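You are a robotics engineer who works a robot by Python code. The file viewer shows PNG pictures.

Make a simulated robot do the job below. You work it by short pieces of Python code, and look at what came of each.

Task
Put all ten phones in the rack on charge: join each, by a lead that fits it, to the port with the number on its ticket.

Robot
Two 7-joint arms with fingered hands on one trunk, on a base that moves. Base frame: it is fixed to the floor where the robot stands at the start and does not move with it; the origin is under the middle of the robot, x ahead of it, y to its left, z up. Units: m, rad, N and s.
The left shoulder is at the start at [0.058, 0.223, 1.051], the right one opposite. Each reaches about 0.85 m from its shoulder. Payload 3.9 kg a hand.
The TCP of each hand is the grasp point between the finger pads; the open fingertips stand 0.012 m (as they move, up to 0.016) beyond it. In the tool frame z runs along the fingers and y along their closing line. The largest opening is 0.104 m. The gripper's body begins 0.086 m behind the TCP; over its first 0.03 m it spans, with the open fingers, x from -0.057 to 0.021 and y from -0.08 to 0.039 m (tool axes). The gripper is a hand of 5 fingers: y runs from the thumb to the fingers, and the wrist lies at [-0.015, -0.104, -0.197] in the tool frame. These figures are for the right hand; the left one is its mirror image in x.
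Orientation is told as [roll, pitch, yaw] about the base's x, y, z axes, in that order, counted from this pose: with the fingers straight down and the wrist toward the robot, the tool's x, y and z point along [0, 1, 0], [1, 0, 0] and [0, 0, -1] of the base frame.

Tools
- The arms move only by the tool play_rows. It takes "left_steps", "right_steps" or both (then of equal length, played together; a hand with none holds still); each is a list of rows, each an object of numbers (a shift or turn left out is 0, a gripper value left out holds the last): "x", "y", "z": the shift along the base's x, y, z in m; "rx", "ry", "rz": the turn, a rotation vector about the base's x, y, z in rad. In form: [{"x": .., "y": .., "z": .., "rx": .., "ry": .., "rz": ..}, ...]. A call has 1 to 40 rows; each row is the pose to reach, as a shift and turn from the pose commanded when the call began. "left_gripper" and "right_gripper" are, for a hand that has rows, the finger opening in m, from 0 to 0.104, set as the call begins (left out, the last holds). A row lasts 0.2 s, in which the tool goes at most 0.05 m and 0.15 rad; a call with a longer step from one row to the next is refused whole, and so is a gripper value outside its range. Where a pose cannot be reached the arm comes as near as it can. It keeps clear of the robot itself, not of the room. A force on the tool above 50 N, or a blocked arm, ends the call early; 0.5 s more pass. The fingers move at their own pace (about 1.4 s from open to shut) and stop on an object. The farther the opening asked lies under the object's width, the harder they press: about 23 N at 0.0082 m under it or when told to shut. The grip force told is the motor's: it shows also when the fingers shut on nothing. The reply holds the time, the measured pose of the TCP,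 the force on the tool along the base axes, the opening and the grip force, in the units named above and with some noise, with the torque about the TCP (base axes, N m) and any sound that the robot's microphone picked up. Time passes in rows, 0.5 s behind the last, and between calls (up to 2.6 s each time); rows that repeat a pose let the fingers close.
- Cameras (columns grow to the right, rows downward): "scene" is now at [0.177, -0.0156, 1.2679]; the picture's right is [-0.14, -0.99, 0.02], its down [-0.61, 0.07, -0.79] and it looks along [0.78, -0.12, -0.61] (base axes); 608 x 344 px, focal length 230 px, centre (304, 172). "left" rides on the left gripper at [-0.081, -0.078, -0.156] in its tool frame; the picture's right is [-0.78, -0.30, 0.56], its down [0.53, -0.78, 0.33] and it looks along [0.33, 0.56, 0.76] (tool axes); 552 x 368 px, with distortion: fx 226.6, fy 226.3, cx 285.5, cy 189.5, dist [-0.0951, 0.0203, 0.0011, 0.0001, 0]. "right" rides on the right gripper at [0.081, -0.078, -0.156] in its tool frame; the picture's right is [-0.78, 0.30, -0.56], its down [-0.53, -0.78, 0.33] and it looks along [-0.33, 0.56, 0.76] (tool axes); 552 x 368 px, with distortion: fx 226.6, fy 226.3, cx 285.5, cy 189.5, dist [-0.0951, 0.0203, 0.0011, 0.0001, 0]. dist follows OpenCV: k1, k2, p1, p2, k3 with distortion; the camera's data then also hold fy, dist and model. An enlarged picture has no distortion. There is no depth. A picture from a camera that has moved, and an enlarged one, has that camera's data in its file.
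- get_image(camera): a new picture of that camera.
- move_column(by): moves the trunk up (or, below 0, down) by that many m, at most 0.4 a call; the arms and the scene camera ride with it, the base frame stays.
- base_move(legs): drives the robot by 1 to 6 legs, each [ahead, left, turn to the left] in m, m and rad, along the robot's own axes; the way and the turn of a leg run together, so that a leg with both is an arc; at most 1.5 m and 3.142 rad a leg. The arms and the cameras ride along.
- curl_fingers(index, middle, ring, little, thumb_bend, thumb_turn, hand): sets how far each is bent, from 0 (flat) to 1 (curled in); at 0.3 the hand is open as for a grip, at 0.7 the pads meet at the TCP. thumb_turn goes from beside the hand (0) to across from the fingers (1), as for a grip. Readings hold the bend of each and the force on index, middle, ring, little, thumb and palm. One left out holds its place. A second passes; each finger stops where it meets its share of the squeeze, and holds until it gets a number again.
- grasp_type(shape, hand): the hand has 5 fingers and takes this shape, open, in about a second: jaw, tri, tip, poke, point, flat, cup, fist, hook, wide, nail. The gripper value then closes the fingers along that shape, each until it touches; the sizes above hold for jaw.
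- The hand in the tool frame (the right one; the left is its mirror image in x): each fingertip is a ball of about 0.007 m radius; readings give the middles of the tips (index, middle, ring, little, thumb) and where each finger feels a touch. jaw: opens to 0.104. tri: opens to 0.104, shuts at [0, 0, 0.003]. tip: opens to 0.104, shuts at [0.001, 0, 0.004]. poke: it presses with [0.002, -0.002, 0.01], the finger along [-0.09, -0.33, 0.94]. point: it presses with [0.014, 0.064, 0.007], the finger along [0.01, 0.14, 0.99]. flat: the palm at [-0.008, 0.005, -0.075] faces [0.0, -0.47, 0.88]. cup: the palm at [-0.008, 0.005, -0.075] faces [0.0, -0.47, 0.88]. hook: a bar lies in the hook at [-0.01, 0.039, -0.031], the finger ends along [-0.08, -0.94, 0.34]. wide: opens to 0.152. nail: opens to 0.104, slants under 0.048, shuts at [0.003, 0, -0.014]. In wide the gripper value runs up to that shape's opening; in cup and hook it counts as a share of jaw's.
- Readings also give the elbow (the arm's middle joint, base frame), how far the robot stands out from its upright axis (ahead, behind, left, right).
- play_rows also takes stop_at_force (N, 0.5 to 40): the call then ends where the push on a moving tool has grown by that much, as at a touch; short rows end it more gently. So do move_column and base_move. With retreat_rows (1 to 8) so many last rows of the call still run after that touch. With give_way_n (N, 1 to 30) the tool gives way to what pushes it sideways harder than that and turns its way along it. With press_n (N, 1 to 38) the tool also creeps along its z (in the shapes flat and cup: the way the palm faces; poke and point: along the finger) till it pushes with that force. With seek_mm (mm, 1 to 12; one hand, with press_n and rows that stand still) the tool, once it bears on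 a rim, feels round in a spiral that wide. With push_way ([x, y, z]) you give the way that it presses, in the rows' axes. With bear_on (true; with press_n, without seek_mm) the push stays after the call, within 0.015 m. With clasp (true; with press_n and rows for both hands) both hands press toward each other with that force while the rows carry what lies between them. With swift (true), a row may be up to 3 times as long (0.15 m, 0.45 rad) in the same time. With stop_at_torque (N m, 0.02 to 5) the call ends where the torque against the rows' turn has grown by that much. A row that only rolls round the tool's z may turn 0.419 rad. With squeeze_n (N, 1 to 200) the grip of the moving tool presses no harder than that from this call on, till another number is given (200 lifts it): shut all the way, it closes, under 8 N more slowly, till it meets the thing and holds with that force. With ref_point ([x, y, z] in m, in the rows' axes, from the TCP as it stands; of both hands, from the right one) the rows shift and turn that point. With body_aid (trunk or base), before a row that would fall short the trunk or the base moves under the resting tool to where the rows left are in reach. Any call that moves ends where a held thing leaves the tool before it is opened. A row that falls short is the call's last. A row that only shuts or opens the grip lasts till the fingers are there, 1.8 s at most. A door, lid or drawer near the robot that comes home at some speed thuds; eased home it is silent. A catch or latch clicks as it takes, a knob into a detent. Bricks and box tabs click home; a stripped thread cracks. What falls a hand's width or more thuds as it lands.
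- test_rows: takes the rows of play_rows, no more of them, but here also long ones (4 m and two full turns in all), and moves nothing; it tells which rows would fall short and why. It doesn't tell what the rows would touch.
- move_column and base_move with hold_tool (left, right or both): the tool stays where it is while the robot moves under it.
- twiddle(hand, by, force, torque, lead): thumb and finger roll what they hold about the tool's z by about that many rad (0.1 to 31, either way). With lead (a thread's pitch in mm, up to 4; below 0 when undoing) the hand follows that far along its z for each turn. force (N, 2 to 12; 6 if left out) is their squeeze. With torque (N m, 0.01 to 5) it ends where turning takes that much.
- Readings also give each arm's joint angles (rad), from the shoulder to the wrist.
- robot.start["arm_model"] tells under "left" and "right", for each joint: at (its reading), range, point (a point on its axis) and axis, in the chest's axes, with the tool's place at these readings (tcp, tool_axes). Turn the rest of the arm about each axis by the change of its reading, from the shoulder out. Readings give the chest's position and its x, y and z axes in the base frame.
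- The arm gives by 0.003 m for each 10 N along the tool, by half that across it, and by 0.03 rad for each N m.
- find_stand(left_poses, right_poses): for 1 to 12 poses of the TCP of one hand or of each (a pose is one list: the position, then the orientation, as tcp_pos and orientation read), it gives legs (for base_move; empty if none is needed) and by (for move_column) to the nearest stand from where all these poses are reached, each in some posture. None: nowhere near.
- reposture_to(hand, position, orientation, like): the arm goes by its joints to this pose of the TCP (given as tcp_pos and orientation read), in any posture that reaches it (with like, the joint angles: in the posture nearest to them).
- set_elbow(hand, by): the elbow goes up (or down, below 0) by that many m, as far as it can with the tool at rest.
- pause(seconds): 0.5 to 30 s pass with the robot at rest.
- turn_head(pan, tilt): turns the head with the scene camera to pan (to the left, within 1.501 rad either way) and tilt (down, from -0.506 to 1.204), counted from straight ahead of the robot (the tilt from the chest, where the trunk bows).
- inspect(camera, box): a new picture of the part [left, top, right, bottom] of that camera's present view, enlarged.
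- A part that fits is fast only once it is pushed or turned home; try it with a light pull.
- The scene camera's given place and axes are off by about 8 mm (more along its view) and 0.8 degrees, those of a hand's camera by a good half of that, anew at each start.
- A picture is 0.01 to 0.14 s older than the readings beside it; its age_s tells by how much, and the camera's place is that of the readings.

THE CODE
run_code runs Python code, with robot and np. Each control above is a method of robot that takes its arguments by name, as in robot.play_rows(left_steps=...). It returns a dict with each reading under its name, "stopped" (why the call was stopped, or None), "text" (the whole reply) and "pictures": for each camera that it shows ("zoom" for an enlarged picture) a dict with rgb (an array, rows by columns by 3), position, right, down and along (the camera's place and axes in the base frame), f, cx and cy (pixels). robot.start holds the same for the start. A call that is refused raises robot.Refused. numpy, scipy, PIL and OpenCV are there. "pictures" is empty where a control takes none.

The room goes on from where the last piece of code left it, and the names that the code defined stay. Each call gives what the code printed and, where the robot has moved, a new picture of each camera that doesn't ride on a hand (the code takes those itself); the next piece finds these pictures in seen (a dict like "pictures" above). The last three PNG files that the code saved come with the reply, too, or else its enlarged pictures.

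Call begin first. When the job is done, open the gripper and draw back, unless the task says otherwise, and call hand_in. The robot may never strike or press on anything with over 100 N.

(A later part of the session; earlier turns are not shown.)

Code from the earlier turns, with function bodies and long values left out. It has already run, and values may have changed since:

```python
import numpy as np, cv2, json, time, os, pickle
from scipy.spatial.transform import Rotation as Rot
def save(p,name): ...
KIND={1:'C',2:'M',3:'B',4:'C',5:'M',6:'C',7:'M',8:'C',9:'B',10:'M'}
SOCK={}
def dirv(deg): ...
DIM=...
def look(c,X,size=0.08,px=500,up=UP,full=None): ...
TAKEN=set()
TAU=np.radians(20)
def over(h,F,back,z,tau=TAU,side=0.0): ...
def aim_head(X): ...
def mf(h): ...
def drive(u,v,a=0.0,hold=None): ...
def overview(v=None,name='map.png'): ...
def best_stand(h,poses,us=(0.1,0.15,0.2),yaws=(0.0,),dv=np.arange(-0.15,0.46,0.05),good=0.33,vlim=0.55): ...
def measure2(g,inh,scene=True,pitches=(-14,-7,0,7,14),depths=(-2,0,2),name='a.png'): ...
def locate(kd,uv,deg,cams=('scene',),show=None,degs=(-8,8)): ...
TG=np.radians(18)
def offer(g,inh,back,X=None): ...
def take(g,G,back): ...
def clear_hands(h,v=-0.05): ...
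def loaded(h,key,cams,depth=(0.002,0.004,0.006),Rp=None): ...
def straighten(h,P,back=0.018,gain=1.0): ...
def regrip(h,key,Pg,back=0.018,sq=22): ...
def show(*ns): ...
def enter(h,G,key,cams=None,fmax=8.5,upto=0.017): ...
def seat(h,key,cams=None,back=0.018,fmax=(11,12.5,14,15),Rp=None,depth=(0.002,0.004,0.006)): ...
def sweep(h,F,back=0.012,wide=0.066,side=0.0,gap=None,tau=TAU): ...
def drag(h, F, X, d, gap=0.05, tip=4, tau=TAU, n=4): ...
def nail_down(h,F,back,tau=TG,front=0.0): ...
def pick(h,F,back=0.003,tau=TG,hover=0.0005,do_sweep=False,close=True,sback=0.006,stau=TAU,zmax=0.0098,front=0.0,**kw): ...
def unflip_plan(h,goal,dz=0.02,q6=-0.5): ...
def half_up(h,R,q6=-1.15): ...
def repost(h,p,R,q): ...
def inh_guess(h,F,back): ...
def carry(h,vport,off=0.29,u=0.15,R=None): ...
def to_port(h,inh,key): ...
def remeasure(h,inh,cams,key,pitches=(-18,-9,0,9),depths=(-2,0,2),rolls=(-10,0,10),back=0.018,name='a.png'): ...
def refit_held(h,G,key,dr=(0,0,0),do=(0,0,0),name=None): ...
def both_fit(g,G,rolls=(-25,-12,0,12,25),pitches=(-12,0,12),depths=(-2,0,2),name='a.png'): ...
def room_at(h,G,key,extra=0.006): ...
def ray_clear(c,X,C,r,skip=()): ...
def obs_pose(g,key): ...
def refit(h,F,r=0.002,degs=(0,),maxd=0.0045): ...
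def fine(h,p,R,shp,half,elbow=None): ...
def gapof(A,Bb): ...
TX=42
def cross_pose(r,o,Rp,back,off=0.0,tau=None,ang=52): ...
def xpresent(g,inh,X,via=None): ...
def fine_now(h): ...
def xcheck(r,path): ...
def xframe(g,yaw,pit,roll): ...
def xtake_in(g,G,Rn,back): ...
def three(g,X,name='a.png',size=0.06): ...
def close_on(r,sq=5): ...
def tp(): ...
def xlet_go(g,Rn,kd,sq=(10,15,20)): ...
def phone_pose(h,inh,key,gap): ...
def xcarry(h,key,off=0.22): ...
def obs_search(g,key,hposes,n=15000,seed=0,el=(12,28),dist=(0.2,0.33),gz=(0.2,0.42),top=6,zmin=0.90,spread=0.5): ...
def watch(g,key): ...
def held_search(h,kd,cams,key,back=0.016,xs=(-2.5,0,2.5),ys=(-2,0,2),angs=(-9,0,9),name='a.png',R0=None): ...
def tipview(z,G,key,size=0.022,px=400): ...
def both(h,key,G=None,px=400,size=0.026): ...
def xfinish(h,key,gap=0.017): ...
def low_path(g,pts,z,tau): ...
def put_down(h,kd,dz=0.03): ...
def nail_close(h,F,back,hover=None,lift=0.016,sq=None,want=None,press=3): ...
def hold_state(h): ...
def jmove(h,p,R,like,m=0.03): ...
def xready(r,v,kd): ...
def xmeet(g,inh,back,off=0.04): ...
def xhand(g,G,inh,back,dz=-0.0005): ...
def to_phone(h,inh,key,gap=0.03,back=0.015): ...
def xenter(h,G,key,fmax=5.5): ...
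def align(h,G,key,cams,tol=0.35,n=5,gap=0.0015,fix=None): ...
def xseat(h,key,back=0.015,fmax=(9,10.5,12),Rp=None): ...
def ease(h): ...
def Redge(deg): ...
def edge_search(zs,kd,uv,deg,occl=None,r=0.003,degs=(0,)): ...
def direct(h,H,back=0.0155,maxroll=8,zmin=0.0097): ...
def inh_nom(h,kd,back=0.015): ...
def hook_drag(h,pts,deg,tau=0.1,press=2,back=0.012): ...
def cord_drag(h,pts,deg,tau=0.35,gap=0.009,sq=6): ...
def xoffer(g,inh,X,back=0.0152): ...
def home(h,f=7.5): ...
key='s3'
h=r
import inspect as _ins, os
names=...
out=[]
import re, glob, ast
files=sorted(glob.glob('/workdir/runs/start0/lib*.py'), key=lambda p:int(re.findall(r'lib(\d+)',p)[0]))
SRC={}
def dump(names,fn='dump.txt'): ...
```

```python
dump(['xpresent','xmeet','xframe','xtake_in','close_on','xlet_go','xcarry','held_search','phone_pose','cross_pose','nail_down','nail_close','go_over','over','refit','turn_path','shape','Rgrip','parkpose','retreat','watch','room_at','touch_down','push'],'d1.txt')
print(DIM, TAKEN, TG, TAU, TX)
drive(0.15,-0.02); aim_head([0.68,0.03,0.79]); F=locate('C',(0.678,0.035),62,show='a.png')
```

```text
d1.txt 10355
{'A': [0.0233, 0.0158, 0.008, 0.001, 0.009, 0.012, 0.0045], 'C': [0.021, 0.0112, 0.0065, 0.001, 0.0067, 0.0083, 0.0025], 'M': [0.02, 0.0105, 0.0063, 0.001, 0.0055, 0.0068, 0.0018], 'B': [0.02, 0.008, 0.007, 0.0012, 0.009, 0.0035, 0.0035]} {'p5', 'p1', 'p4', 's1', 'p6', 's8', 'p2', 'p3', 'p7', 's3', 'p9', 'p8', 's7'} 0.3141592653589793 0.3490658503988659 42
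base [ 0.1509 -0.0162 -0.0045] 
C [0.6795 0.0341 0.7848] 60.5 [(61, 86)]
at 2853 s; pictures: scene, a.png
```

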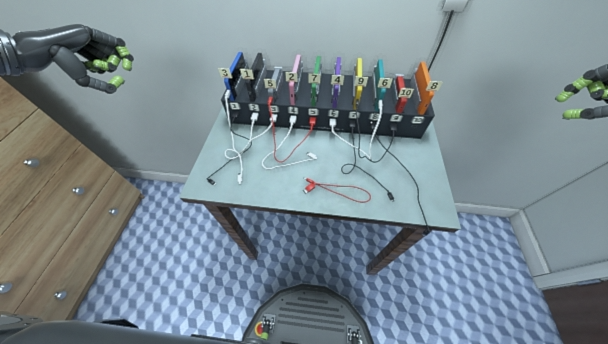

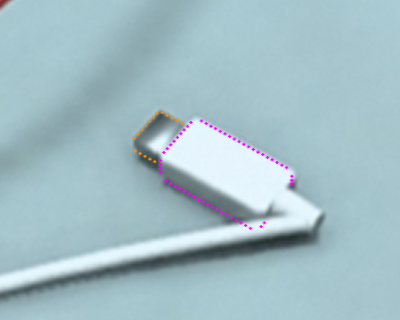

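View /workdir/runs/start0/d1.txt

```text
     1	# lib66.py
     2	def xpresent(g,inh,X,via=None):
     3	    Rp=xframe(g,*XF); Rh=Rp@inh['R'].T; p=np.array(X)-Rh@inh['o']
     4	    p0,R0_=poseT(g); up=p0+UP*0.05; up[0]=min(up[0],0.69); path=[(up,R0_)] if p0[2]<0.87 else []
     5	    y=R0_[:,1]*sg(g); d=(np.degrees(np.arctan2(y[1],y[0]))-90+180)%360-180
     6	    if p0[2]<0.95 and abs(y[2])<0.5 and (abs(d)>100): path.append(((up+p)/2+UP*0.02,Rgrip(g,dirv(-sg(g)*85),UP,0.1)))
     7	    safe(g,path+(via or [])+[(p,Rh)],step=0.02,rstep=0.1,hold=2,m=0.004); DR[g]=None
     8	    if rd()[g+'_finger forces'][0]<2: raise Unsafe('lost the plug')
     9	# lib81.py
    10	def xmeet(g,inh,back,off=0.04):
    11	    r=oth(g); P=plug_now(g,inh); p,R=cross_pose(r,P['o'],P['R'],back,off); gap=DIM[inh['kd']][2]+0.0075
    12	    if rd()[r+'_shape']!='tip' or abs(rd()[r+'_finger_gap']-gap)>0.003: shape(r,'tip',gap)
    13	    if np.linalg.norm(poseT(r)[0]-p)>0.12: safe(r,[(P['o']+[-0.02,sg(r)*0.14,0.04],Rside(r,20,36))],hold=0)
    14	    path=([(p+[0.005,sg(r)*0.07,0.02],R)] if np.linalg.norm(poseT(r)[0]-p)>0.03 else [])+[(p,R)]
    15	    w=xcheck(r,path); print('hands',w,rd()[r+'_joint angles'])
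    16	    if min(w)[0]<0.008: raise Unsafe('hands too near')
    17	    safe(r,path,ignore=('other',),hold=2)
    18	# lib66.py
    19	def xframe(g,yaw,pit,roll):
    20	    s=sg(g); return rv([0,0,np.radians(-s*yaw)])@rv([0,-np.radians(pit),0])@rv([np.radians(-s*roll),0,0])
    21	# lib67.py
    22	def xtake_in(g,G,Rn,back):
    23	    r=oth(g); X=G['o']-G['R'][:,0]*back; o=X+Rn[:,0]*back; f0=mf(r)*0
    24	    p,R=cross_pose(r,o,Rn,back,0.022); p2,_=cross_pose(r,o,Rn,back,0.0); print('hands',xcheck(r,[(p,R),(p2,R)]))
    25	    dr_goto(r,p,R,step=0.01,hold=1); d=p2-DR[r][0]; short=np.zeros(3)
    26	    for k in range(6):
    27	        rel(r,d/6,step=0.004,hold=2); f=mf(r); t=rd().get(r+'_touch')
    28	        if np.linalg.norm(f)>2.2 or rd()['stopped']: short=d*(5-k)/6; print('touch',f.round(1),t,'short by',np.linalg.norm(short).round(4)); break
    29	    print('in place',mf(r).round(1),rd()[g+'_finger forces'][0::4],rd().get(r+'_touch'),notes()); p2=p2-short
    30	    return dict(o=(o-p2)@R,R=R.T@Rn,kd=G['kd']),np.linalg.norm(short)
    31	# lib67.py
    32	def close_on(r,sq=5):
    33	    play(r,[{}]*7,grip=0.0,squeeze_n=sq); t=np.array(rd()[r+'_fingertips']); c=rd().get(r+'_touch'); off=[None if c is None or c[i] is None else ((np.array(c[i])-t[i])*1000).round(1).tolist() for i in(0,4)]
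    34	    print('receiver closed',rd()[r+'_finger_gap'],rd()[r+'_finger forces'][0::4],mf(r).round(1),'contact-centre',off,'giver',rd()[oth(r)+'_finger forces'][0::4],notes()); return off
    35	# lib68.py
    36	def xlet_go(g,Rn,kd,sq=(10,15,20)):
    37	    r=oth(g); play(r,[{}]*3,squeeze_n=7); play(g,[{}]*4,grip=DIM[kd][1]+0.009,squeeze_n=5); rel(g,Rn[:,2]*0.012+Rn[:,0]*0.008,step=0.005,hold=0); rel(g,Rn[:,2]*0.07+Rn[:,0]*0.01,step=0.025,hold=0)
    38	    for s in sq: play(r,[{}]*4,squeeze_n=s)
    39	    t=np.array(rd()[r+'_fingertips']); c=rd().get(r+'_touch')
    40	    print('held',rd()[r+'_finger_gap'],rd()[r+'_finger forces'][0::4],'contact-centre',[None if c is None or c[i] is None else ((np.array(c[i])-t[i])*1000).round(1).tolist() for i in(0,4)],(t[0::4]*1000).round(1).tolist(),notes())
    41	    if rd()[r+'_finger forces'][0]<3: raise Unsafe('lost the plug')
    42	# lib69.py
    43	def xcarry(h,key,off=0.22):
    44	    v=SOCK[key][1]; b=baseT(); vt=float(np.clip(v-sg(h)*off,-0.53,0.53)); p,R=poseT(h)
    45	    if abs(v-p[1])>0.05: print('far from the phone',v-p[1])
    46	    while abs(baseT()[1]-vt)>0.03:
    47	        d=vt-baseT()[1]; drive(0.15,vt if abs(d)<0.16 else baseT()[1]+np.sign(d)*0.12,hold=h)
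    48	        if notes(): break
    49	# lib72.py
    50	def held_search(h,kd,cams,key,back=0.016,xs=(-2.5,0,2.5),ys=(-2,0,2),angs=(-9,0,9),name='a.png',R0=None):
    51	    Rt=Rgrip(h,AX,UP,np.radians(TX)); Rl=Rt.T@np.array([AX,UP,np.cross(AX,UP)]).T if R0 is None else R0
    52	    inh=dict(o=pin(h)+Rl[:,0]*back,R=Rl,kd=kd)
    53	    with contextlib.redirect_stdout(io.StringIO()): G=measure(h,inh,cams,key,name=None)
    54	    p,R=G['hand']; c=p+R@pin(h); Rp=R@Rl; st=[]
    55	    for x in xs:
    56	        for y in ys:
    57	            for a in angs: R1=Rp@rv([0,0,np.radians(a)]); st.append((c+R1[:,0]*(back+x*0.001)+R1[:,1]*y*0.001,R1))
    58	    H=search_fit(G['zs'],kd,st,finger_occl(h),keep=5); H['inh']=dict(o=(H['o']-p)@R,R=R.T@H['R'],kd=kd); H['zs']=G['zs']; H['hand']=(p,R)
    59	    print('search',H['inl'],'pinch in plug',((c-H['o'])@H['R']*1000).round(1)); H['err']=errs(H,key); H['ims']=[overlay(z,H,0.036,px=480) for z in H['zs']]
    60	    if name: montage(H['ims'],len(H['zs']),name)
    61	    return H
    62	# lib69.py
    63	def phone_pose(h,inh,key,gap):
    64	    Rh=Rgrip(h,AX,UP,np.radians(TX)); Rs=Rsock(key,Rh@inh['R']); Rh=Rs@inh['R'].T
    65	    return SOCK[key]-AX*(gap+DIM[inh['kd']][4])-Rh@inh['o'],Rh
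    66	# lib65.py
    67	def cross_pose(r,o,Rp,back,off=0.0,tau=None,ang=52):
    68	    n=Rp[:,1]*sg(r); R=Rgrip(r,Rp[:,0],n,np.radians(TX if tau is None else tau)); a=np.radians(ang)
    69	    return o-back*Rp[:,0]+off*(n*np.cos(a)-Rp[:,0]*np.sin(a))-R@(PINS['tip']*MIR[r]),R
    70	# lib50.py
    71	def nail_down(h,F,back,tau=TG,front=0.0):
    72	    goto(h,*over(h,F,back,0.019,tau),hold=2); G=table_search([zoom_at(h,view(h),F['o'],6)],F['kd'],F['o'][:2],F['deg'],finger_occl(h),0.0015); i,n=G['inl'][0]
    73	    if i>0.62*n and n>20 and np.linalg.norm((G['o']-F['o'])[:2])<0.0035:
    74	        a,b=tips(h); d=G['o']-back*dirv(G['deg'])-(pinch(h)+(a+b)/2)/2; d[2]=0; print('line up',(d*1000).round(1),G['inl'],G['deg']); rel(h,d,hold=0); F=G
    75	    else: print('no line-up',G['inl'],G['o']-F['o'])
    76	    if front: rel(h,dirv(F['deg'])*front,step=0.01,hold=1)
    77	    touch_down(h,0.017); a,b=tips(h); t=rd().get(h+'_touch'); print('nails down, tips z %.1f %.1f'%((a[2]-ZT)*1000,(b[2]-ZT)*1000),t)
    78	    if front and (a[2]+b[2])/2-ZT<0.0105:
    79	        rel(h,UP*0.0008,hold=0); rel(h,-dirv(F['deg'])*(front+np.sign(front)*0.003),step=0.004,hold=0); rel(h,dirv(F['deg'])*np.sign(front)*0.003,step=0.004,hold=1); print('slid',mf(h).round(1),notes())
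    80	        touch_down(h,0.005); a,b=tips(h); print('nails down, tips z %.1f %.1f'%((a[2]-ZT)*1000,(b[2]-ZT)*1000),rd().get(h+'_touch'))
    81	    F['tipz']=(a[2]+b[2])/2-ZT; return F
    82	# lib79.py
    83	def nail_close(h,F,back,hover=None,lift=0.016,sq=None,want=None,press=3):
    84	    big=F['kd']=='A'; sq=sq or((8,12,16,20) if big else(7,9,12,15)); want=want or(6.5 if big else 4.2)
    85	    if hover is not None: rel(h,[0,0,hover+0.0003],hold=1); play(h,[{}]*7,grip=0.0,squeeze_n=5)
    86	    else:
    87	        play(h,[{}]*4,press_n=press,push_way=[0,0,-1]); play(h,[{}]*7,grip=0.0,squeeze_n=5,press_n=press,push_way=[0,0,-1])
    88	    tc=lambda:[None if c is None else (np.array(c)*1000).round(1).tolist() for c in (rd().get(h+'_touch') or [None]*5)[0::4]]
    89	    print('closed',rd()[h+'_finger_gap'],rd()[h+'_finger forces'][0::4],tc(),mf(h).round(1))
    90	    r=rel(h,[0,0,lift],step=0.008,hold=2); s0=5
    91	    for s in sq:
    92	        if r['stopped'] or rd()[h+'_finger forces'][0]>want: break
    93	        r=play(h,[{}]*4,squeeze_n=s); s0=s
    94	    print('lifted',s0,rd()[h+'_finger_gap'],rd()[h+'_finger forces'][0::4],tc(),(np.array(rd()[h+'_fingertips'][0::4])*1000).round(1).tolist(),notes())
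    95	    if r['stopped'] or rd()[h+'_finger_gap']<0.0005 or rd()[h+'_finger forces'][0]<want-1.7: raise Unsafe('poor hold')
    96	    return inh_guess(h,F,back)
    97	# lib20.py
    98	def go_over(h,F,back,z=0.06,tau=TAU):
    99	    p,R=over(h,F,back,z,tau); p0=poseT(h)[0]; hi=p+UP*0.04; hi[0]=min(hi[0],0.69)
   100	    safe(h,(turn_path(h,hi,F['deg'],tau) if np.linalg.norm(p0-p)>0.07 else [])+[(p,R)],hold=2)
   101	# lib20.py
   102	def over(h,F,back,z,tau=TAU,side=0.0):
   103	    a=dirv(F['deg']); R=Rgrip(h,a,UP,tau); X=F['o']-back*a+side*np.cross(UP,a); X[2]=ZT+z; return tcp_for(h,X,R),R
   104	# lib64.py
   105	def refit(h,F,r=0.002,degs=(0,),maxd=0.0045):
   106	    G=table_search([zoom_at(h,view(h),F['o'],5)],F['kd'],F['o'][:2],F['deg'],finger_occl(h),r,degs); i,n=G['inl'][0]; ok=i>0.62*n and np.linalg.norm(G['o']-F['o'])<maxd
   107	    print('refit',G['deg'],G['inl'],'moved',((G['o']-F['o'])*1000).round(1),'' if ok else 'IGNORED'); return G if ok else dict(F,zs=G['zs'])
   108	# lib20.py
   109	def turn_path(h,p1,deg1,tau1,deg0=None,n=None):
   110	    # from the present pose to a leaning pinch, turning about the vertical through the hand's own side
   111	    p0,R0_=poseT(h)
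   112	    if deg0 is None: y=R0_[:,1]*sg(h); deg0=np.degrees(np.arctan2(y[1],y[0]))-90
   113	    mid=-sg(h)*90+np.degrees(baseT()[2]); w=lambda d:(d-mid+180)%360-180+mid; deg0=w(deg0); deg1=w(deg1)
   114	    n=n or max(1,int(abs(deg1-deg0)/50)+1)
   115	    return [(p0+(np.array(p1)-p0)*i/n,Rgrip(h,dirv(deg0+(deg1-deg0)*i/n),UP,tau1)) for i in range(1,n+1)]
   116	# lib20.py
   117	def shape(h,s,grip):
   118	    if rd()[h+'_shape']!=s: upd(robot.grasp_type(shape=s,hand=h))
   119	    n=int(abs(rd()[h+'_finger_gap']-grip)/0.104*7)+3; play(h,[{}]*n,grip=grip,squeeze_n=5)
   120	# lib6.py
   121	def Rgrip(h,a,n,tau):
   122	    # a: plug axis towards the tip; n: side of the plug where the hand is; tau: lean back
   123	    a=unit(a); n=unit(n-a*(np.dot(n,a))); x=np.cos(tau)*a+np.sin(tau)*n; z=np.sin(tau)*a-np.cos(tau)*n
   124	    if h=='left': x=-x
   125	    return np.array([x,np.cross(z,x),z]).T
   126	# lib21.py
   127	def parkpose(h):
   128	    b=baseT(); R=rv([0,0,b[2]]); Rr=rpy2R((0.5,-0.3,0.1)); p=np.r_[b[:2],0]+R@[0.46,sg(h)*0.17,1.0]
   129	    p[0]=min(p[0],0.66); return p,R@(Rr if h=='right' else mirR(Rr))
   130	# lib35.py
   131	def retreat(g):
   132	    p0,R0_=poseT(g); safe(g,[(p0+[-0.03,sg(g)*0.09,0.03],R0_)],m=0.003,hold=0)
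   133	# lib71.py
   134	def watch(g,key):
   135	    d,R=OBP; p=SOCK[key]+d*[1,sg(g),1]+[0.0129*(d[1]*sg(g)-d[1]),0,0]; R=R if g=='left' else mirR(R)
   136	    safe(g,[(p+[-0.02,sg(g)*0.10,0.03],R),(p,R)] if np.linalg.norm(poseT(g)[0]-p)>0.08 else [(p,R)],hold=2); DR[g]=None
   137	# lib60.py
   138	def room_at(h,G,key,extra=0.006):
   139	    Rs=Rsock(key,G['R']); Rh=Rs@G['inh']['R'].T; p=SOCK[key]+AX*extra-Rh@G['inh']['o']; q,e1,e2=ik(h,p,Rh,wq=0.01,margin=0.0)
   140	    d={k:(round(v[0],3),v[1]) for k,v in clear(h,p,Rh,fkT(h,q)[2][3]).items() if v[0]<0.03}; print('seated room',d,'q',q.round(2),round(e1+0.1*e2,4)); return d
   141	# lib14.py
   142	def touch_down(h,dz=0.02,force=2.0):
   143	    rel(h,[0,0,-dz],step=0.002,hold=0,stop_at_force=force); return rd().get('stopped')
   144	# lib25.py
   145	def push(h,start,upto,fmax,step=0.0015,extra_after_snap=True,steer=0.0):
   146	    tot=start; log=[]; snap=False
   147	    while tot<upto-1e-6:
   148	        f=mf(h) if log else np.zeros(3); side=steer*(LAT*np.clip(f@LAT,-3,3)+UP*np.clip(f[2],-3,3))
   149	        r=rel(h,AX*step+side,step=0.0008,hold=3); tot+=step; f=mf(h); n=notes(); log.append('%.1f:%s%s'%(tot*1000,f.round(1).tolist(),' '+n if n else ''))
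   150	        if 'snap' in n or 'click' in n: snap=True; break
   151	        if r['stopped'] or -f@AX>fmax or np.linalg.norm(f[1:])>5: break
   152	    print('push',*log,sep='  '); return tot,snap,r['stopped']
```

```python
g='right'; h='left'; key='s6'
print(SOCK[key])
F,inh=pick(g,F,back=0.004,tau=np.radians(2),hover=None)
```

```text
[ 0.7773 -0.0278  0.9121]
refit 60.4 [(64, 82)] moved [ 0.6  0.8 -0. ] 
line up [0.4 1.3 0. ] [(61, 71)] 60.2
nails down, tips z 6.2 7.5 None
closed 0.0081 [5.1, 3.8] [[1.2, 6.6, -10.1], [3.0, -7.3, -14.7]] [0.3 0.3 2.7]
lifted 7 0.006 [5.7, 5.6] [[2.2, 4.5, -10.1], [1.9, -6.9, -11.1]] [[3.4, 9.2, -13.6], [2.8, -14.1, -14.7]]
at 2871 s; pictures: scene, p.png
```

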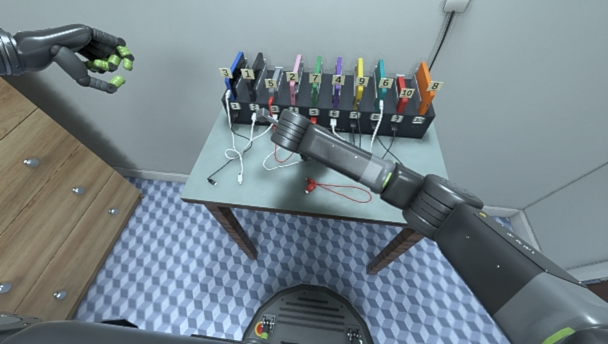

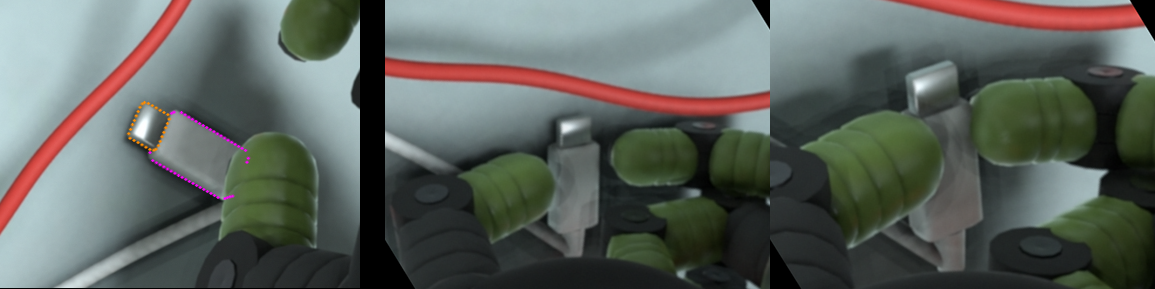

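```python
G=xoffer(g,inh,[0.645,-0.016,0.935]); print(mf(g).round(1))
```

```text
right gap 0.0063 [6.4, 6.4] [[1.2, 3.6, -9.2], [1.6, -7.7, -11.2]] [[3.4, 9.2, -13.6], [2.8, -14.1, -14.7]]
hands [(0.0603, 14, 10), (0.0246, 14, 9)] [0.22, 0.675, -0.148, 2.229, 1.049, -0.979, 2.63]
  fix right [ 0.5 -1.1  0.2  0.1  0.   0.2] n 5 worst 0.03
  fix left [ 0.3 -0.2  0.7  1.  -0.5 -0.5] n 5 worst 0.06
plug shift [-0.2  1.3 -1. ] [1.3 7.3 1.6] [(37, 57), (24, 31), (11, 23)] giver pinch [-4.7 -1.   6.8]
right gap 0.0063 [6.3, 6.3] [[0.8, 3.6, -9.6], [1.9, -7.9, -10.4]] [[3.4, 9.2, -13.6], [2.8, -14.1, -14.7]]
[-0.2  0.  -0.2]
at 2889 s; pictures: scene, a.png
```

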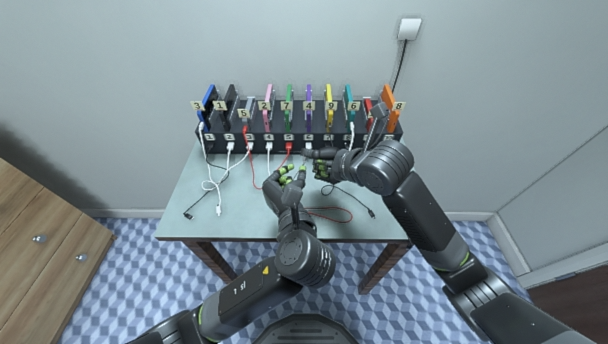

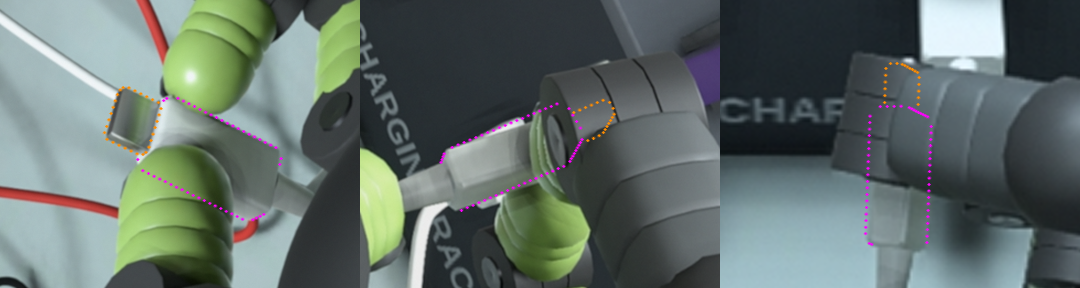

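```python
xhand(g,G,inh,0.016); inh=inh_nom(h,'C',0.0155)
```

```text
hands [(0.0146, 10, 9), (0.0033, 9, 9)]
in place [-0.2  0.4 -0. ] [6.2, 6.3] [None, None, None, None, [-0.0002, -0.0238, -0.0003]] 
receiver closed 0.0001 [5.5, 5.3] [-0.1  0.2  0.1] contact-centre [[-0.1, -4.8, 0.5], [0.6, 5.8, -0.1]] giver [6.3, 6.4] 
held 0.0001 [20.3, 20.2] contact-centre [[0.6, -2.7, -0.5], [-1.0, 3.9, -0.5]] [[-1.6, 6.2, 4.5], [0.2, -8.6, 3.1]]
at 2904 s; pictures: scene, b.png
```

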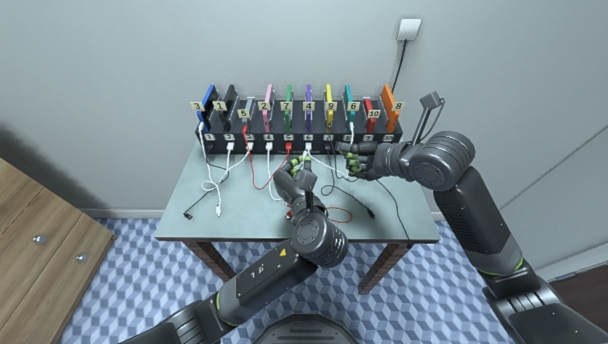

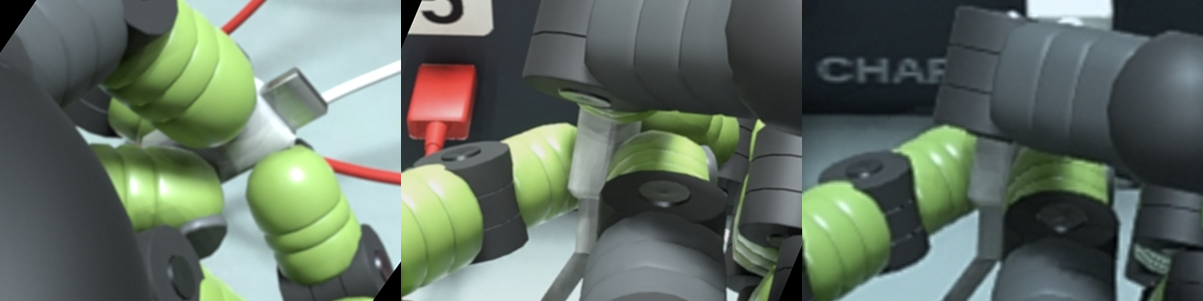

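```python
G=to_phone(h,inh,key,back=0.0155); print(G['err'])
```

```text
base [ 0.1477 -0.1341  0.0055] 
base [ 0.1518 -0.2489 -0.0055] 
[0.686, 0.209, -0.529, 1.831, -0.454, -1.93, 1.998] [ 0.4 -0.1 -0.2]
left gap 0.0001 [20.1, 20.2] [[-0.4, 3.6, 4.4], [0.1, -3.6, 2.9]] [[-1.6, 6.2, 4.5], [0.2, -8.6, 3.1]]
search [(50, 62), (45, 50)] pinch in plug [-18.4  -0.4   0.5]
  tip-socket mm (in,left,up) [-25.83  -1.4   -0.57] rot deg (roll,pitch,yaw) [ 0.8 -1.  -6. ]
(array([-25.8321,  -1.404 ,  -0.572 ]), array([ 0.7879, -1.0302, -5.9671]))
at 2920 s; pictures: scene, a.png
```

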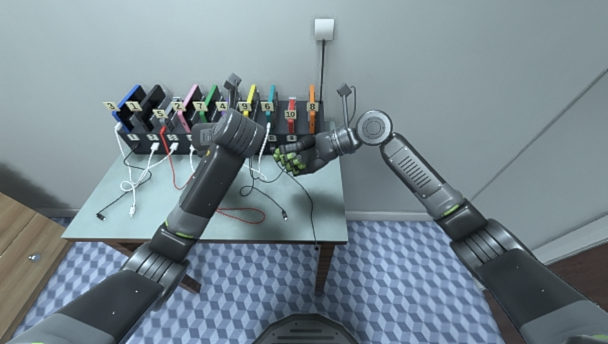

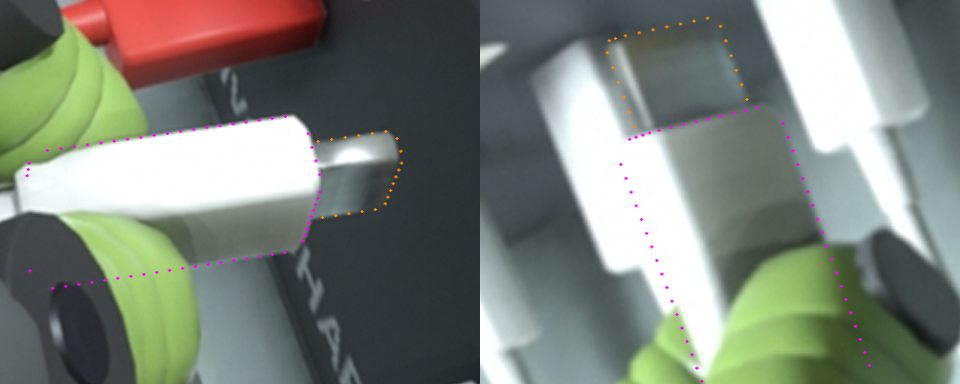

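```python
G,res=xenter(h,G,key); snap=res[1] or (not res[2] and xseat(h,key,back=0.018)); print('snap',snap)
```

```text
seated room {'rack': (0.027, 0), 'phones': (0.003, 0), 'tickets': (0.011, 0), 's7': (0.007, 2)} q [ 0.81  0.12 -0.52  1.59 -0.49 -1.92  2.06] 0.0
  fix left [-0.8 -1.  -0.8  0.5  0.5 -0. ] n 5 worst 0.04
  fix right [ 0.6 -0.6  0.7  0.5  0.5  0.7] n 5 worst 0.17
plug shift [-0.   0.2  0.1] [-0.  -0.1  0.5] [(48, 60), (58, 64)] pinch in plug [-18.4  -0.4   0.4]
  tip-socket mm (in,left,up) [-8.97 -1.38  1.73] rot deg (roll,pitch,yaw) [-0.2 -0.8 -0.4]
  align [-3.04  0.07 -0.91] [-0.4  0.8  0.7] [(55, 61), (57, 63)]
  align [-1.24  0.01 -0.17] [-0.3  0.6  0.6] [(49, 62), (57, 63)]
push  0.5:[-0.5, 0.6, 0.1]  1.5:[-1.0, 0.4, -0.1]  2.5:[-1.9, 0.2, 0.3]  3.5:[-2.9, 0.0, 0.1]  4.5:[-4.6, 0.5, -0.2]  5.5:[-5.0, 0.6, 0.4]  6.5:[-6.2, 0.5, -0.2]
  fix left [ 1.8 -0.6 -0.7  0.5  0.5 -1.3] n 4 worst 0.05
  fix right [ 0.6 -0.5  0.7  0.6  0.5  0.7] n 4 worst 0.09
  tip-socket mm (in,left,up) [ 3.2  -0.23  0.1 ] rot deg (roll,pitch,yaw) [ 0.2 -1.  -0.9]
  fit [(38, 42), (40, 42)]
push  1.0:[-7.3, 0.5, 0.5]  2.0:[-7.1, -0.2, 0.3] heard: snap
snap True
at 2934 s; pictures: scene, a.png, b.png
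```

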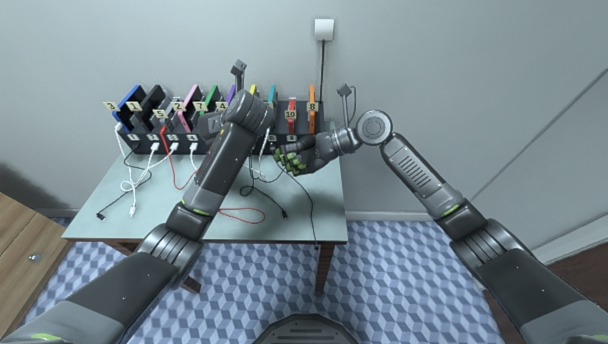

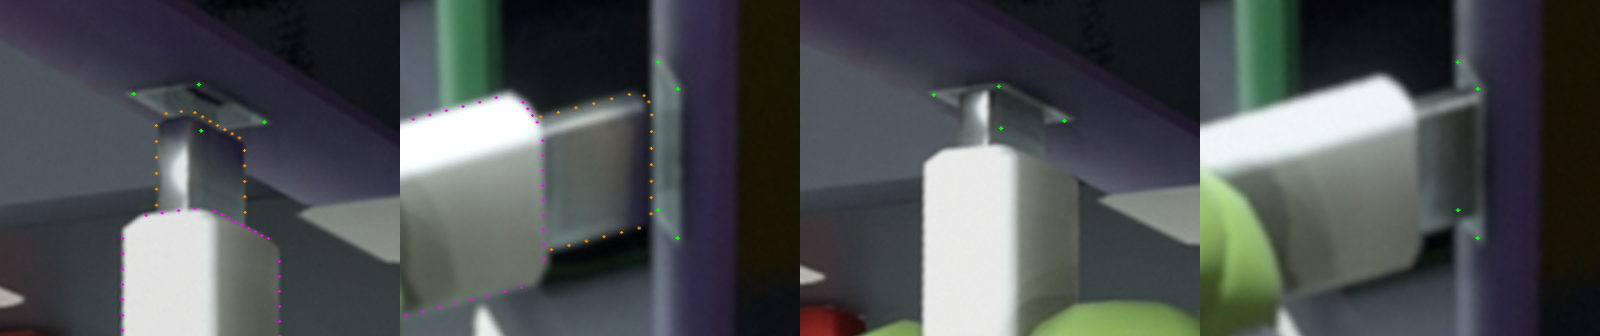

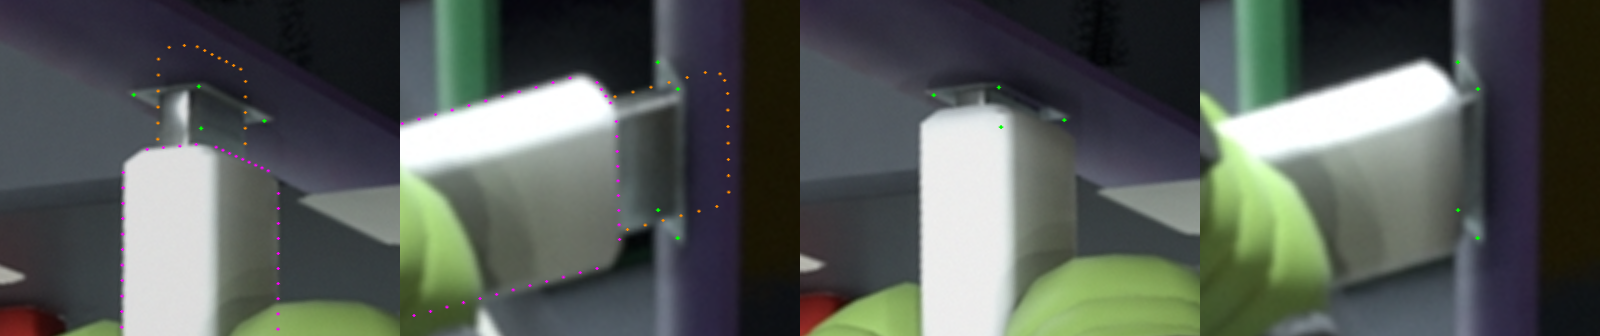

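```python
home(h); ease(h); xfinish(h,key); clear_hands(h,v=-0.05); overview()
```

```text
home [-6.1, -6.1, -6.3]
eased [-6.3  0.   0. ]
pushed 8.0 pull [-5.2 -4.7 -2.2  0.6  0.9  1.1 -1.  -2.3] 
[-0.3  0.5  1.2] 
base [ 0.1464 -0.0475  0.0015]
at 2965 s; pictures: scene, a.png, map.png
```

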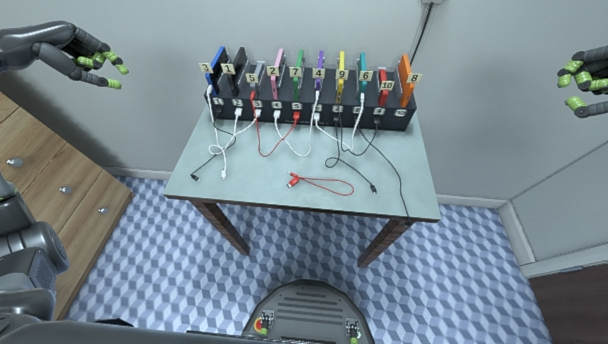

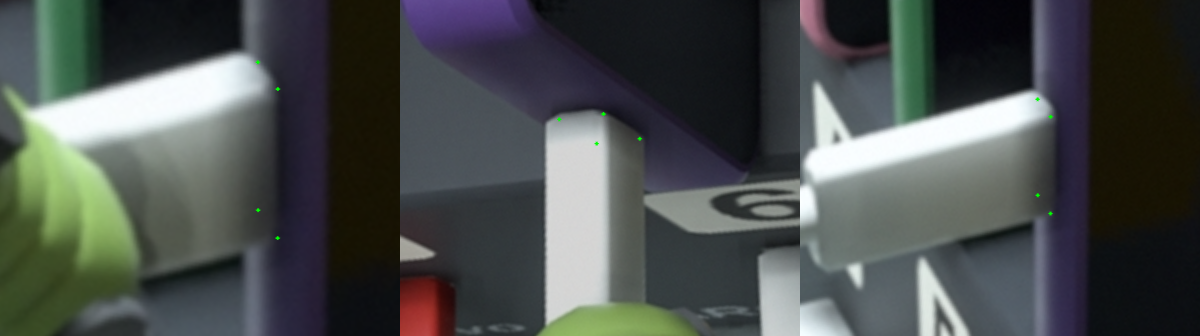

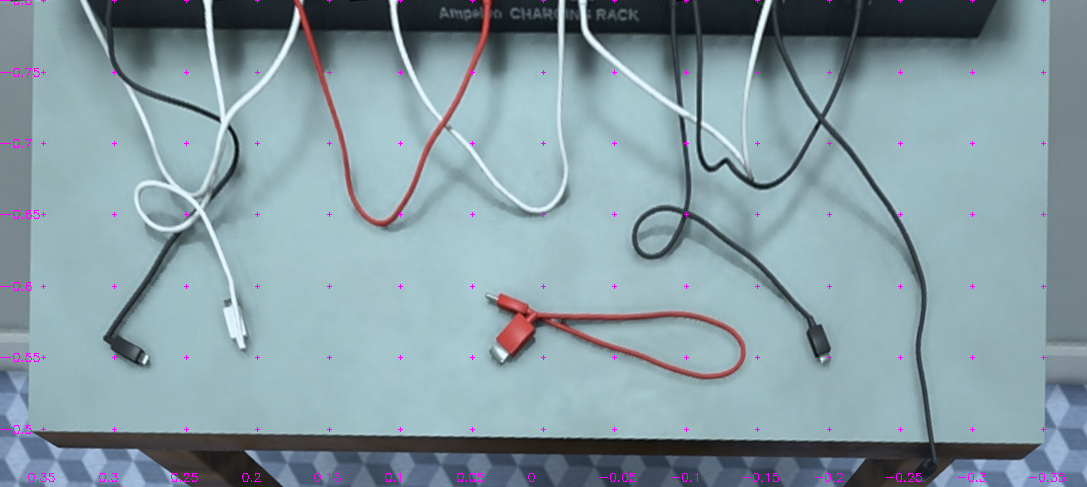

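```python
print(SRC['Rsock'][1]); print(SRC['kind'][1]); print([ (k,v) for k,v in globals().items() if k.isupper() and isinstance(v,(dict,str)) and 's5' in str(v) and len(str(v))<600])
drive(0.15,-0.06); aim_head([0.56,-0.19,0.79]); F=locate('M',(0.551,-0.195),-165,show='a.png')
im=look('scene',F['o'],0.04,px=500,up=dirv(0))[0]; save(im,'b.png')
```

```text
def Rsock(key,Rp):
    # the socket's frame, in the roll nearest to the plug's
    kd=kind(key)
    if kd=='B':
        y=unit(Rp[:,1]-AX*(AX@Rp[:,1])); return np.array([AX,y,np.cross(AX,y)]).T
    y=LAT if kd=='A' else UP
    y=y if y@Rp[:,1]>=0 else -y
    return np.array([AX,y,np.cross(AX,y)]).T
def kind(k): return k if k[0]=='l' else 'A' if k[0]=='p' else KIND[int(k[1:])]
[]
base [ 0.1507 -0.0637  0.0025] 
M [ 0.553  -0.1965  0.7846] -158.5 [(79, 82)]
at 2967 s; pictures: scene, a.png, b.png
```

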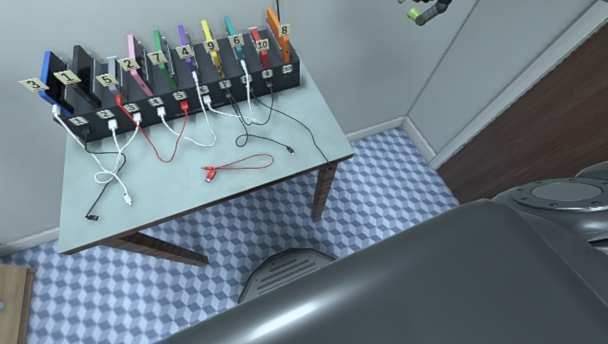

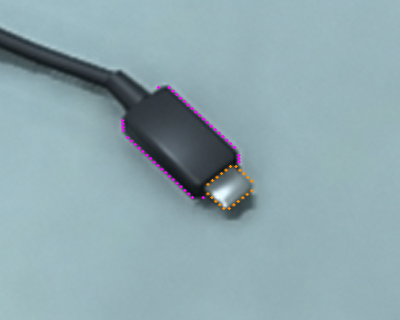

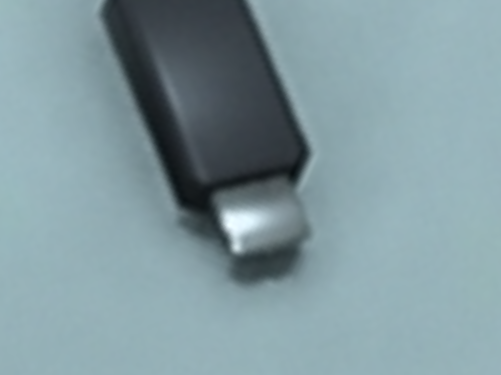

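```python
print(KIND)
g='left'; h='right'; key='s5'
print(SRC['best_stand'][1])
for tau in (0.0,0.05):
    print(best_stand(g,[over(g,F,0.004,0.05,tau),over(g,F,0.004,0.007,tau)],vlim=0.4))
```

```text
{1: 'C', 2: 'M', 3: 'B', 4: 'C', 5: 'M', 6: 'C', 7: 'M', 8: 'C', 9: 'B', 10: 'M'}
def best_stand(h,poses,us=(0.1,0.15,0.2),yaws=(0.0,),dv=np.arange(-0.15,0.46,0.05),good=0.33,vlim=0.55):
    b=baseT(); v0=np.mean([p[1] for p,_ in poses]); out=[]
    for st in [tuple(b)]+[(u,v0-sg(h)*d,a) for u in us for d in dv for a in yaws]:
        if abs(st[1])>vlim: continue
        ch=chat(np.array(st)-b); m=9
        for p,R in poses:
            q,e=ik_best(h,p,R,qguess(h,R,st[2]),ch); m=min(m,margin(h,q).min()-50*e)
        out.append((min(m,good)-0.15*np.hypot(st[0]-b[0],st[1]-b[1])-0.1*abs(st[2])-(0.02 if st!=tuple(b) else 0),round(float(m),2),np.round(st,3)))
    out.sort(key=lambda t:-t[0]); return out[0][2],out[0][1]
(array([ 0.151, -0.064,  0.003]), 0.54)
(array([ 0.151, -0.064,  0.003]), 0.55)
at 2967 s; pictures: none, as the robot has not moved
```

```python
drive(0.15,-0.01); aim_head([0.56,-0.19,0.79]); F=locate('M',F['o'][:2],F['deg'])
print(best_stand(g,[over(g,F,0.004,0.05,0.03),over(g,F,0.004,0.007,0.03)],vlim=0.4))
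F,inh=pick(g,F,back=0.004,tau=np.radians(2),hover=None)
```

```text
base [ 0.1484 -0.0129  0.0025] 
M [ 0.5532 -0.1963  0.7846] -158.6 [(80, 82)]
(array([ 0.148, -0.013,  0.003]), 0.43)
refit -158.7 [(67, 82)] moved [-1.3  0.6 -0.1] 
line up [ 0.7 -0.5  0. ] [(56, 65)] -158.7
nails down, tips z 5.6 6.9 [[-0.0035, 0.015, -0.0067], None, None, None, None]
closed 0.0078 [7.3, 4.3] [[-4.2, 8.3, -10.1], [-2.1, -7.1, -12.5]] [0.4 0.1 2.9]
lifted 7 0.0066 [6.0, 6.0] [[-1.5, 4.2, -10.3], [-1.4, -6.8, -12.3]] [[-2.9, 9.1, -13.1], [-3.1, -12.3, -14.9]]
at 2988 s; pictures: scene, p.png
```

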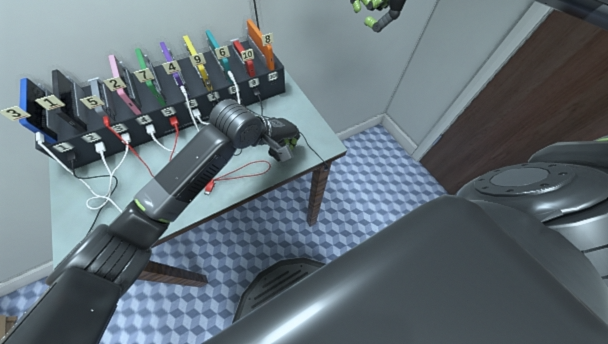

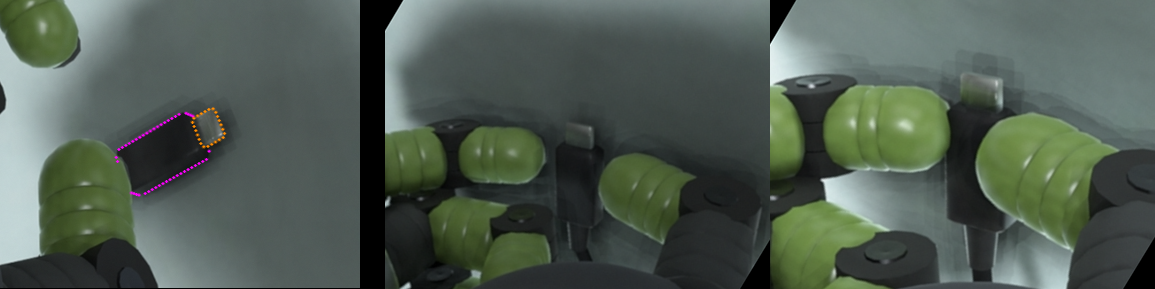

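```python
G=xoffer(g,inh,[0.645,-0.005,0.935]); print(mf(g).round(1))
```

```text
left gap 0.0067 [6.6, 6.4] [[-1.3, 3.2, -9.4], [-1.2, -7.6, -9.5]] [[-4.1, 9.3, -13.5], [-3.3, -13.4, -14.6]]
hands [(0.0613, 14, 10), (0.0247, 14, 9)] [0.351, 0.941, -0.414, 2.25, 1.002, -0.733, 2.876]
  fix left [ 1.2 -0.   0.2  0.4 -0.4 -0.3] n 5 worst 0.04
  fix right [ 1.7 -0.5 -0.   0.5 -0.2 -0.2] n 4 worst 0.06
plug shift [ 0.1 -0.5 -3.1] [7.4 9.9 4.6] [(46, 47), (26, 36), (23, 23)] giver pinch [-5.5  2.   8.2]
left gap 0.0052 [6.2, 6.1] [[0.2, 4.9, -8.7], [0.0, -7.1, -6.1]] [[-4.2, 7.8, -15.0], [-3.6, -12.0, -14.2]]
[-0.1  0.3 -0. ]
at 3009 s; pictures: scene, a.png
```

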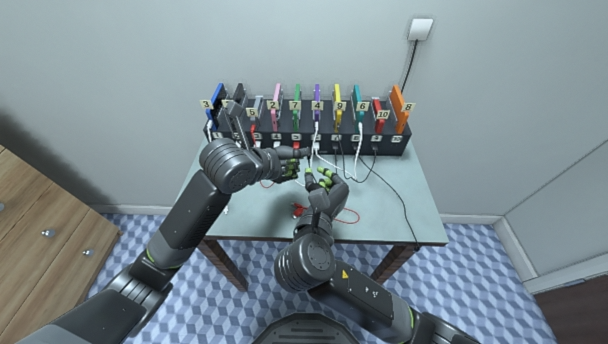

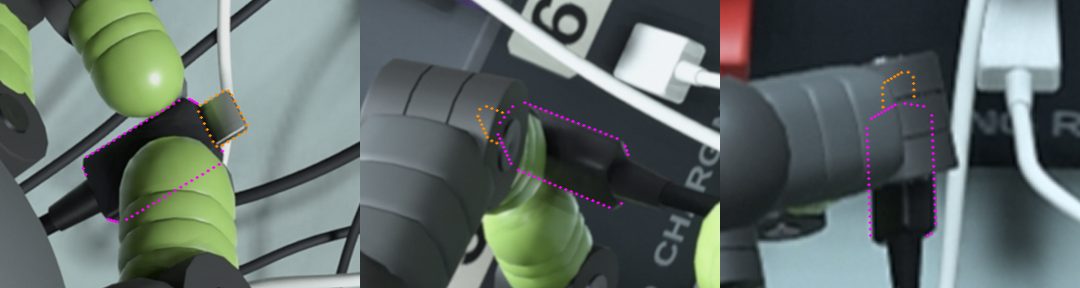

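```python
G0=G
G=measure2(g,inh,pitches=(-12,0,12),depths=(-2,0,2)); hold_state(g)
d=(G['o']-G0['o'])*1000; w=np.degrees(Rot.from_matrix(G0['R'].T@G['R']).as_rotvec()); print(d.round(1),w.round(1))
if np.linalg.norm(d)<3 and np.linalg.norm(w)<15:
    xhand(g,G,inh,0.0155); inh=inh_nom(h,'M',0.0155)
```

```text
fix left [ 1.2 -0.   0.2  0.4 -0.4 -0.3] n 5 worst 0.04
  fix right [ 1.7 -0.5 -0.   0.5 -0.2 -0.2] n 4 worst 0.06
plug shift [ 0.1 -0.5 -3. ] [7.6 9.8 4.5] [(46, 47), (28, 36), (23, 23)] giver pinch [-5.5  2.1  8.2]
left gap 0.0052 [6.2, 6.1] [[0.2, 4.9, -8.7], [0.0, -7.1, -6.1]] [[-4.2, 7.8, -15.0], [-3.6, -12.0, -14.2]]
[-0.  0.  0.] [ 0.2 -0.1 -0. ]
hands [(0.0112, 11, 9), (-0.0011, 9, 9)]
in place [-0.3  0.4 -0.5] [6.4, 6.8] [None, None, None, None, [0.0053, -0.0124, 0.0015]] 
receiver closed 0.0044 [4.5, 4.8] [-0.3  0.5  0. ] contact-centre [[1.8, -5.7, 0.1], [1.2, 5.3, 0.3]] giver [6.0, 7.9] 
held 0.0035 [17.9, 17.9] contact-centre [[0.4, -3.2, 1.0], [1.1, 4.7, 1.0]] [[1.6, 6.4, 2.2], [-0.4, -7.9, 1.9]]
at 3024 s; pictures: scene, a.png, b.png
```

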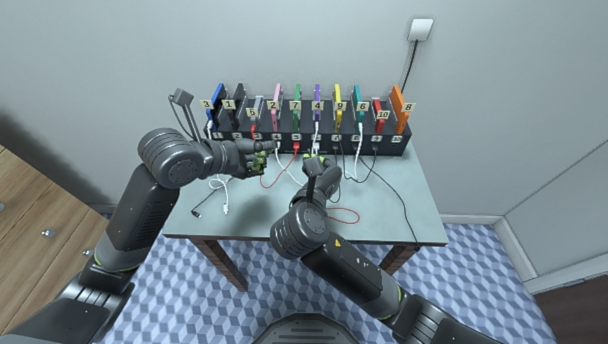

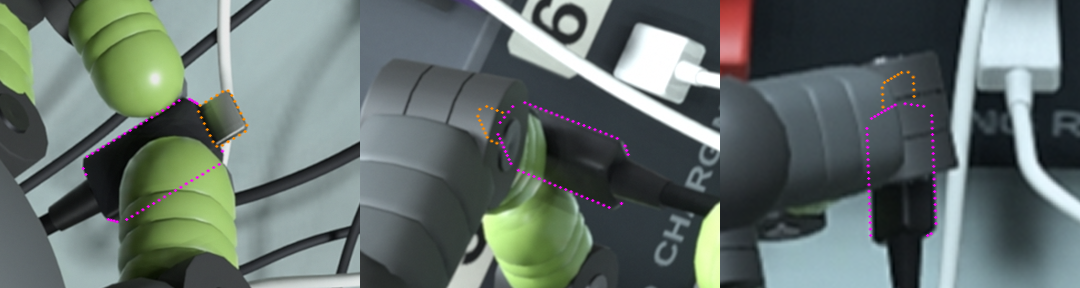

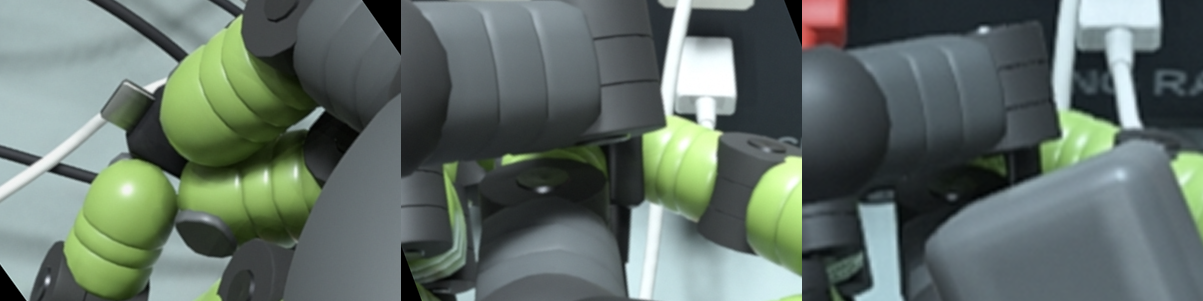

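```python
G=to_phone(h,inh,key,back=0.0165); print(G['err'])
```

```text
base [ 0.1566  0.1081 -0.0005] 
base [ 0.1508  0.2525 -0.0025] 
[0.709, 0.188, -0.531, 1.78, -0.466, -1.923, 2.018] [ 0.1 -0.5  0. ]
right gap 0.0023 [18.6, 18.7] [[1.1, 2.3, 3.0], [0.5, -3.8, 2.7]] [[2.0, 7.8, 3.5], [-0.6, -7.6, 2.9]]
search [(41, 45), (32, 43)] pinch in plug [-14.2  -0.1  -1. ]
  tip-socket mm (in,left,up) [-28.73   1.53   0.8 ] rot deg (roll,pitch,yaw) [-2.7 -8.1  6.9]
(array([-28.7343,   1.5325,   0.8026]), array([-2.729 , -8.1022,  6.8759]))
at 3042 s; pictures: scene, a.png
```

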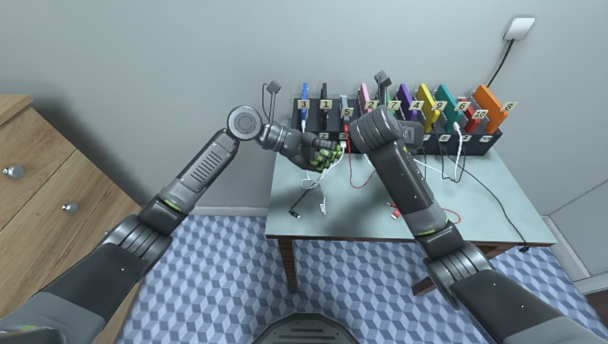

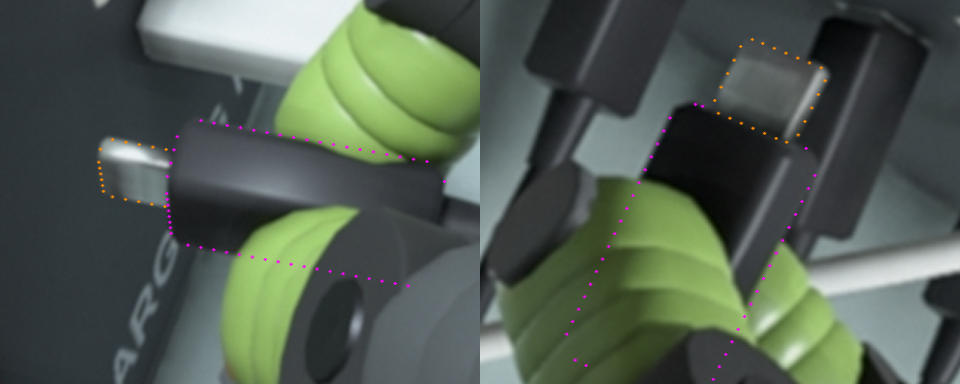

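```python
G,res=xenter(h,G,key); snap=res[1] or (not res[2] and xseat(h,key,back=0.0145)); print('snap',snap)
```

```text
seated room {'rack': (0.026, 0), 'phones': (-0.002, 0), 'tickets': (0.006, 0), 's6': (0.022, 5)} q [ 0.9   0.08 -0.47  1.45 -0.43 -1.97  2.02] 0.0
  fix right [ 0.6  0.6  1.1 -0.3 -0.4 -0.1] n 3 worst 0.03
  fix left [ 1.6  0.2  0.2  0.4 -0.3  0. ] n 5 worst 0.04
plug shift [-0.   0.3 -0.1] [-0.1 -0.   0.6] [(42, 45), (38, 43)] pinch in plug [-14.2  -0.2  -0.9]
  tip-socket mm (in,left,up) [-7.74  0.76  1.82] rot deg (roll,pitch,yaw) [-0.2 -0.4  0. ]
  align [-3.74  0.46  0.51] [-0.3 -0.  -0.1] [(42, 46), (41, 42)]
  align [-2.28  0.54  0.03] [-0.6 -0.6  0.7] [(35, 47), (39, 42)]
  align [-1.3  -0.55 -0.8 ] [-0.2  0.   0.4] [(42, 46), (35, 43)]
  align [-2.38 -0.32  0.58] [-0.5 -0.  -0. ] [(42, 46), (40, 42)]
  align [-2.34  0.8   0.13] [-0.7 -0.4  1.1] [(38, 47), (40, 43)]
NOT SETTLED
Traceback (most recent call last):
  File "code274", line 1, in <module>
    G,res=xenter(h,G,key); snap=res[1] or (not res[2] and xseat(h,key,back=0.0145)); print('snap',snap)
          ~~~~~~^^^^^^^^^
Unsafe: not aligned
at 3047 s; pictures: scene, a.png
```

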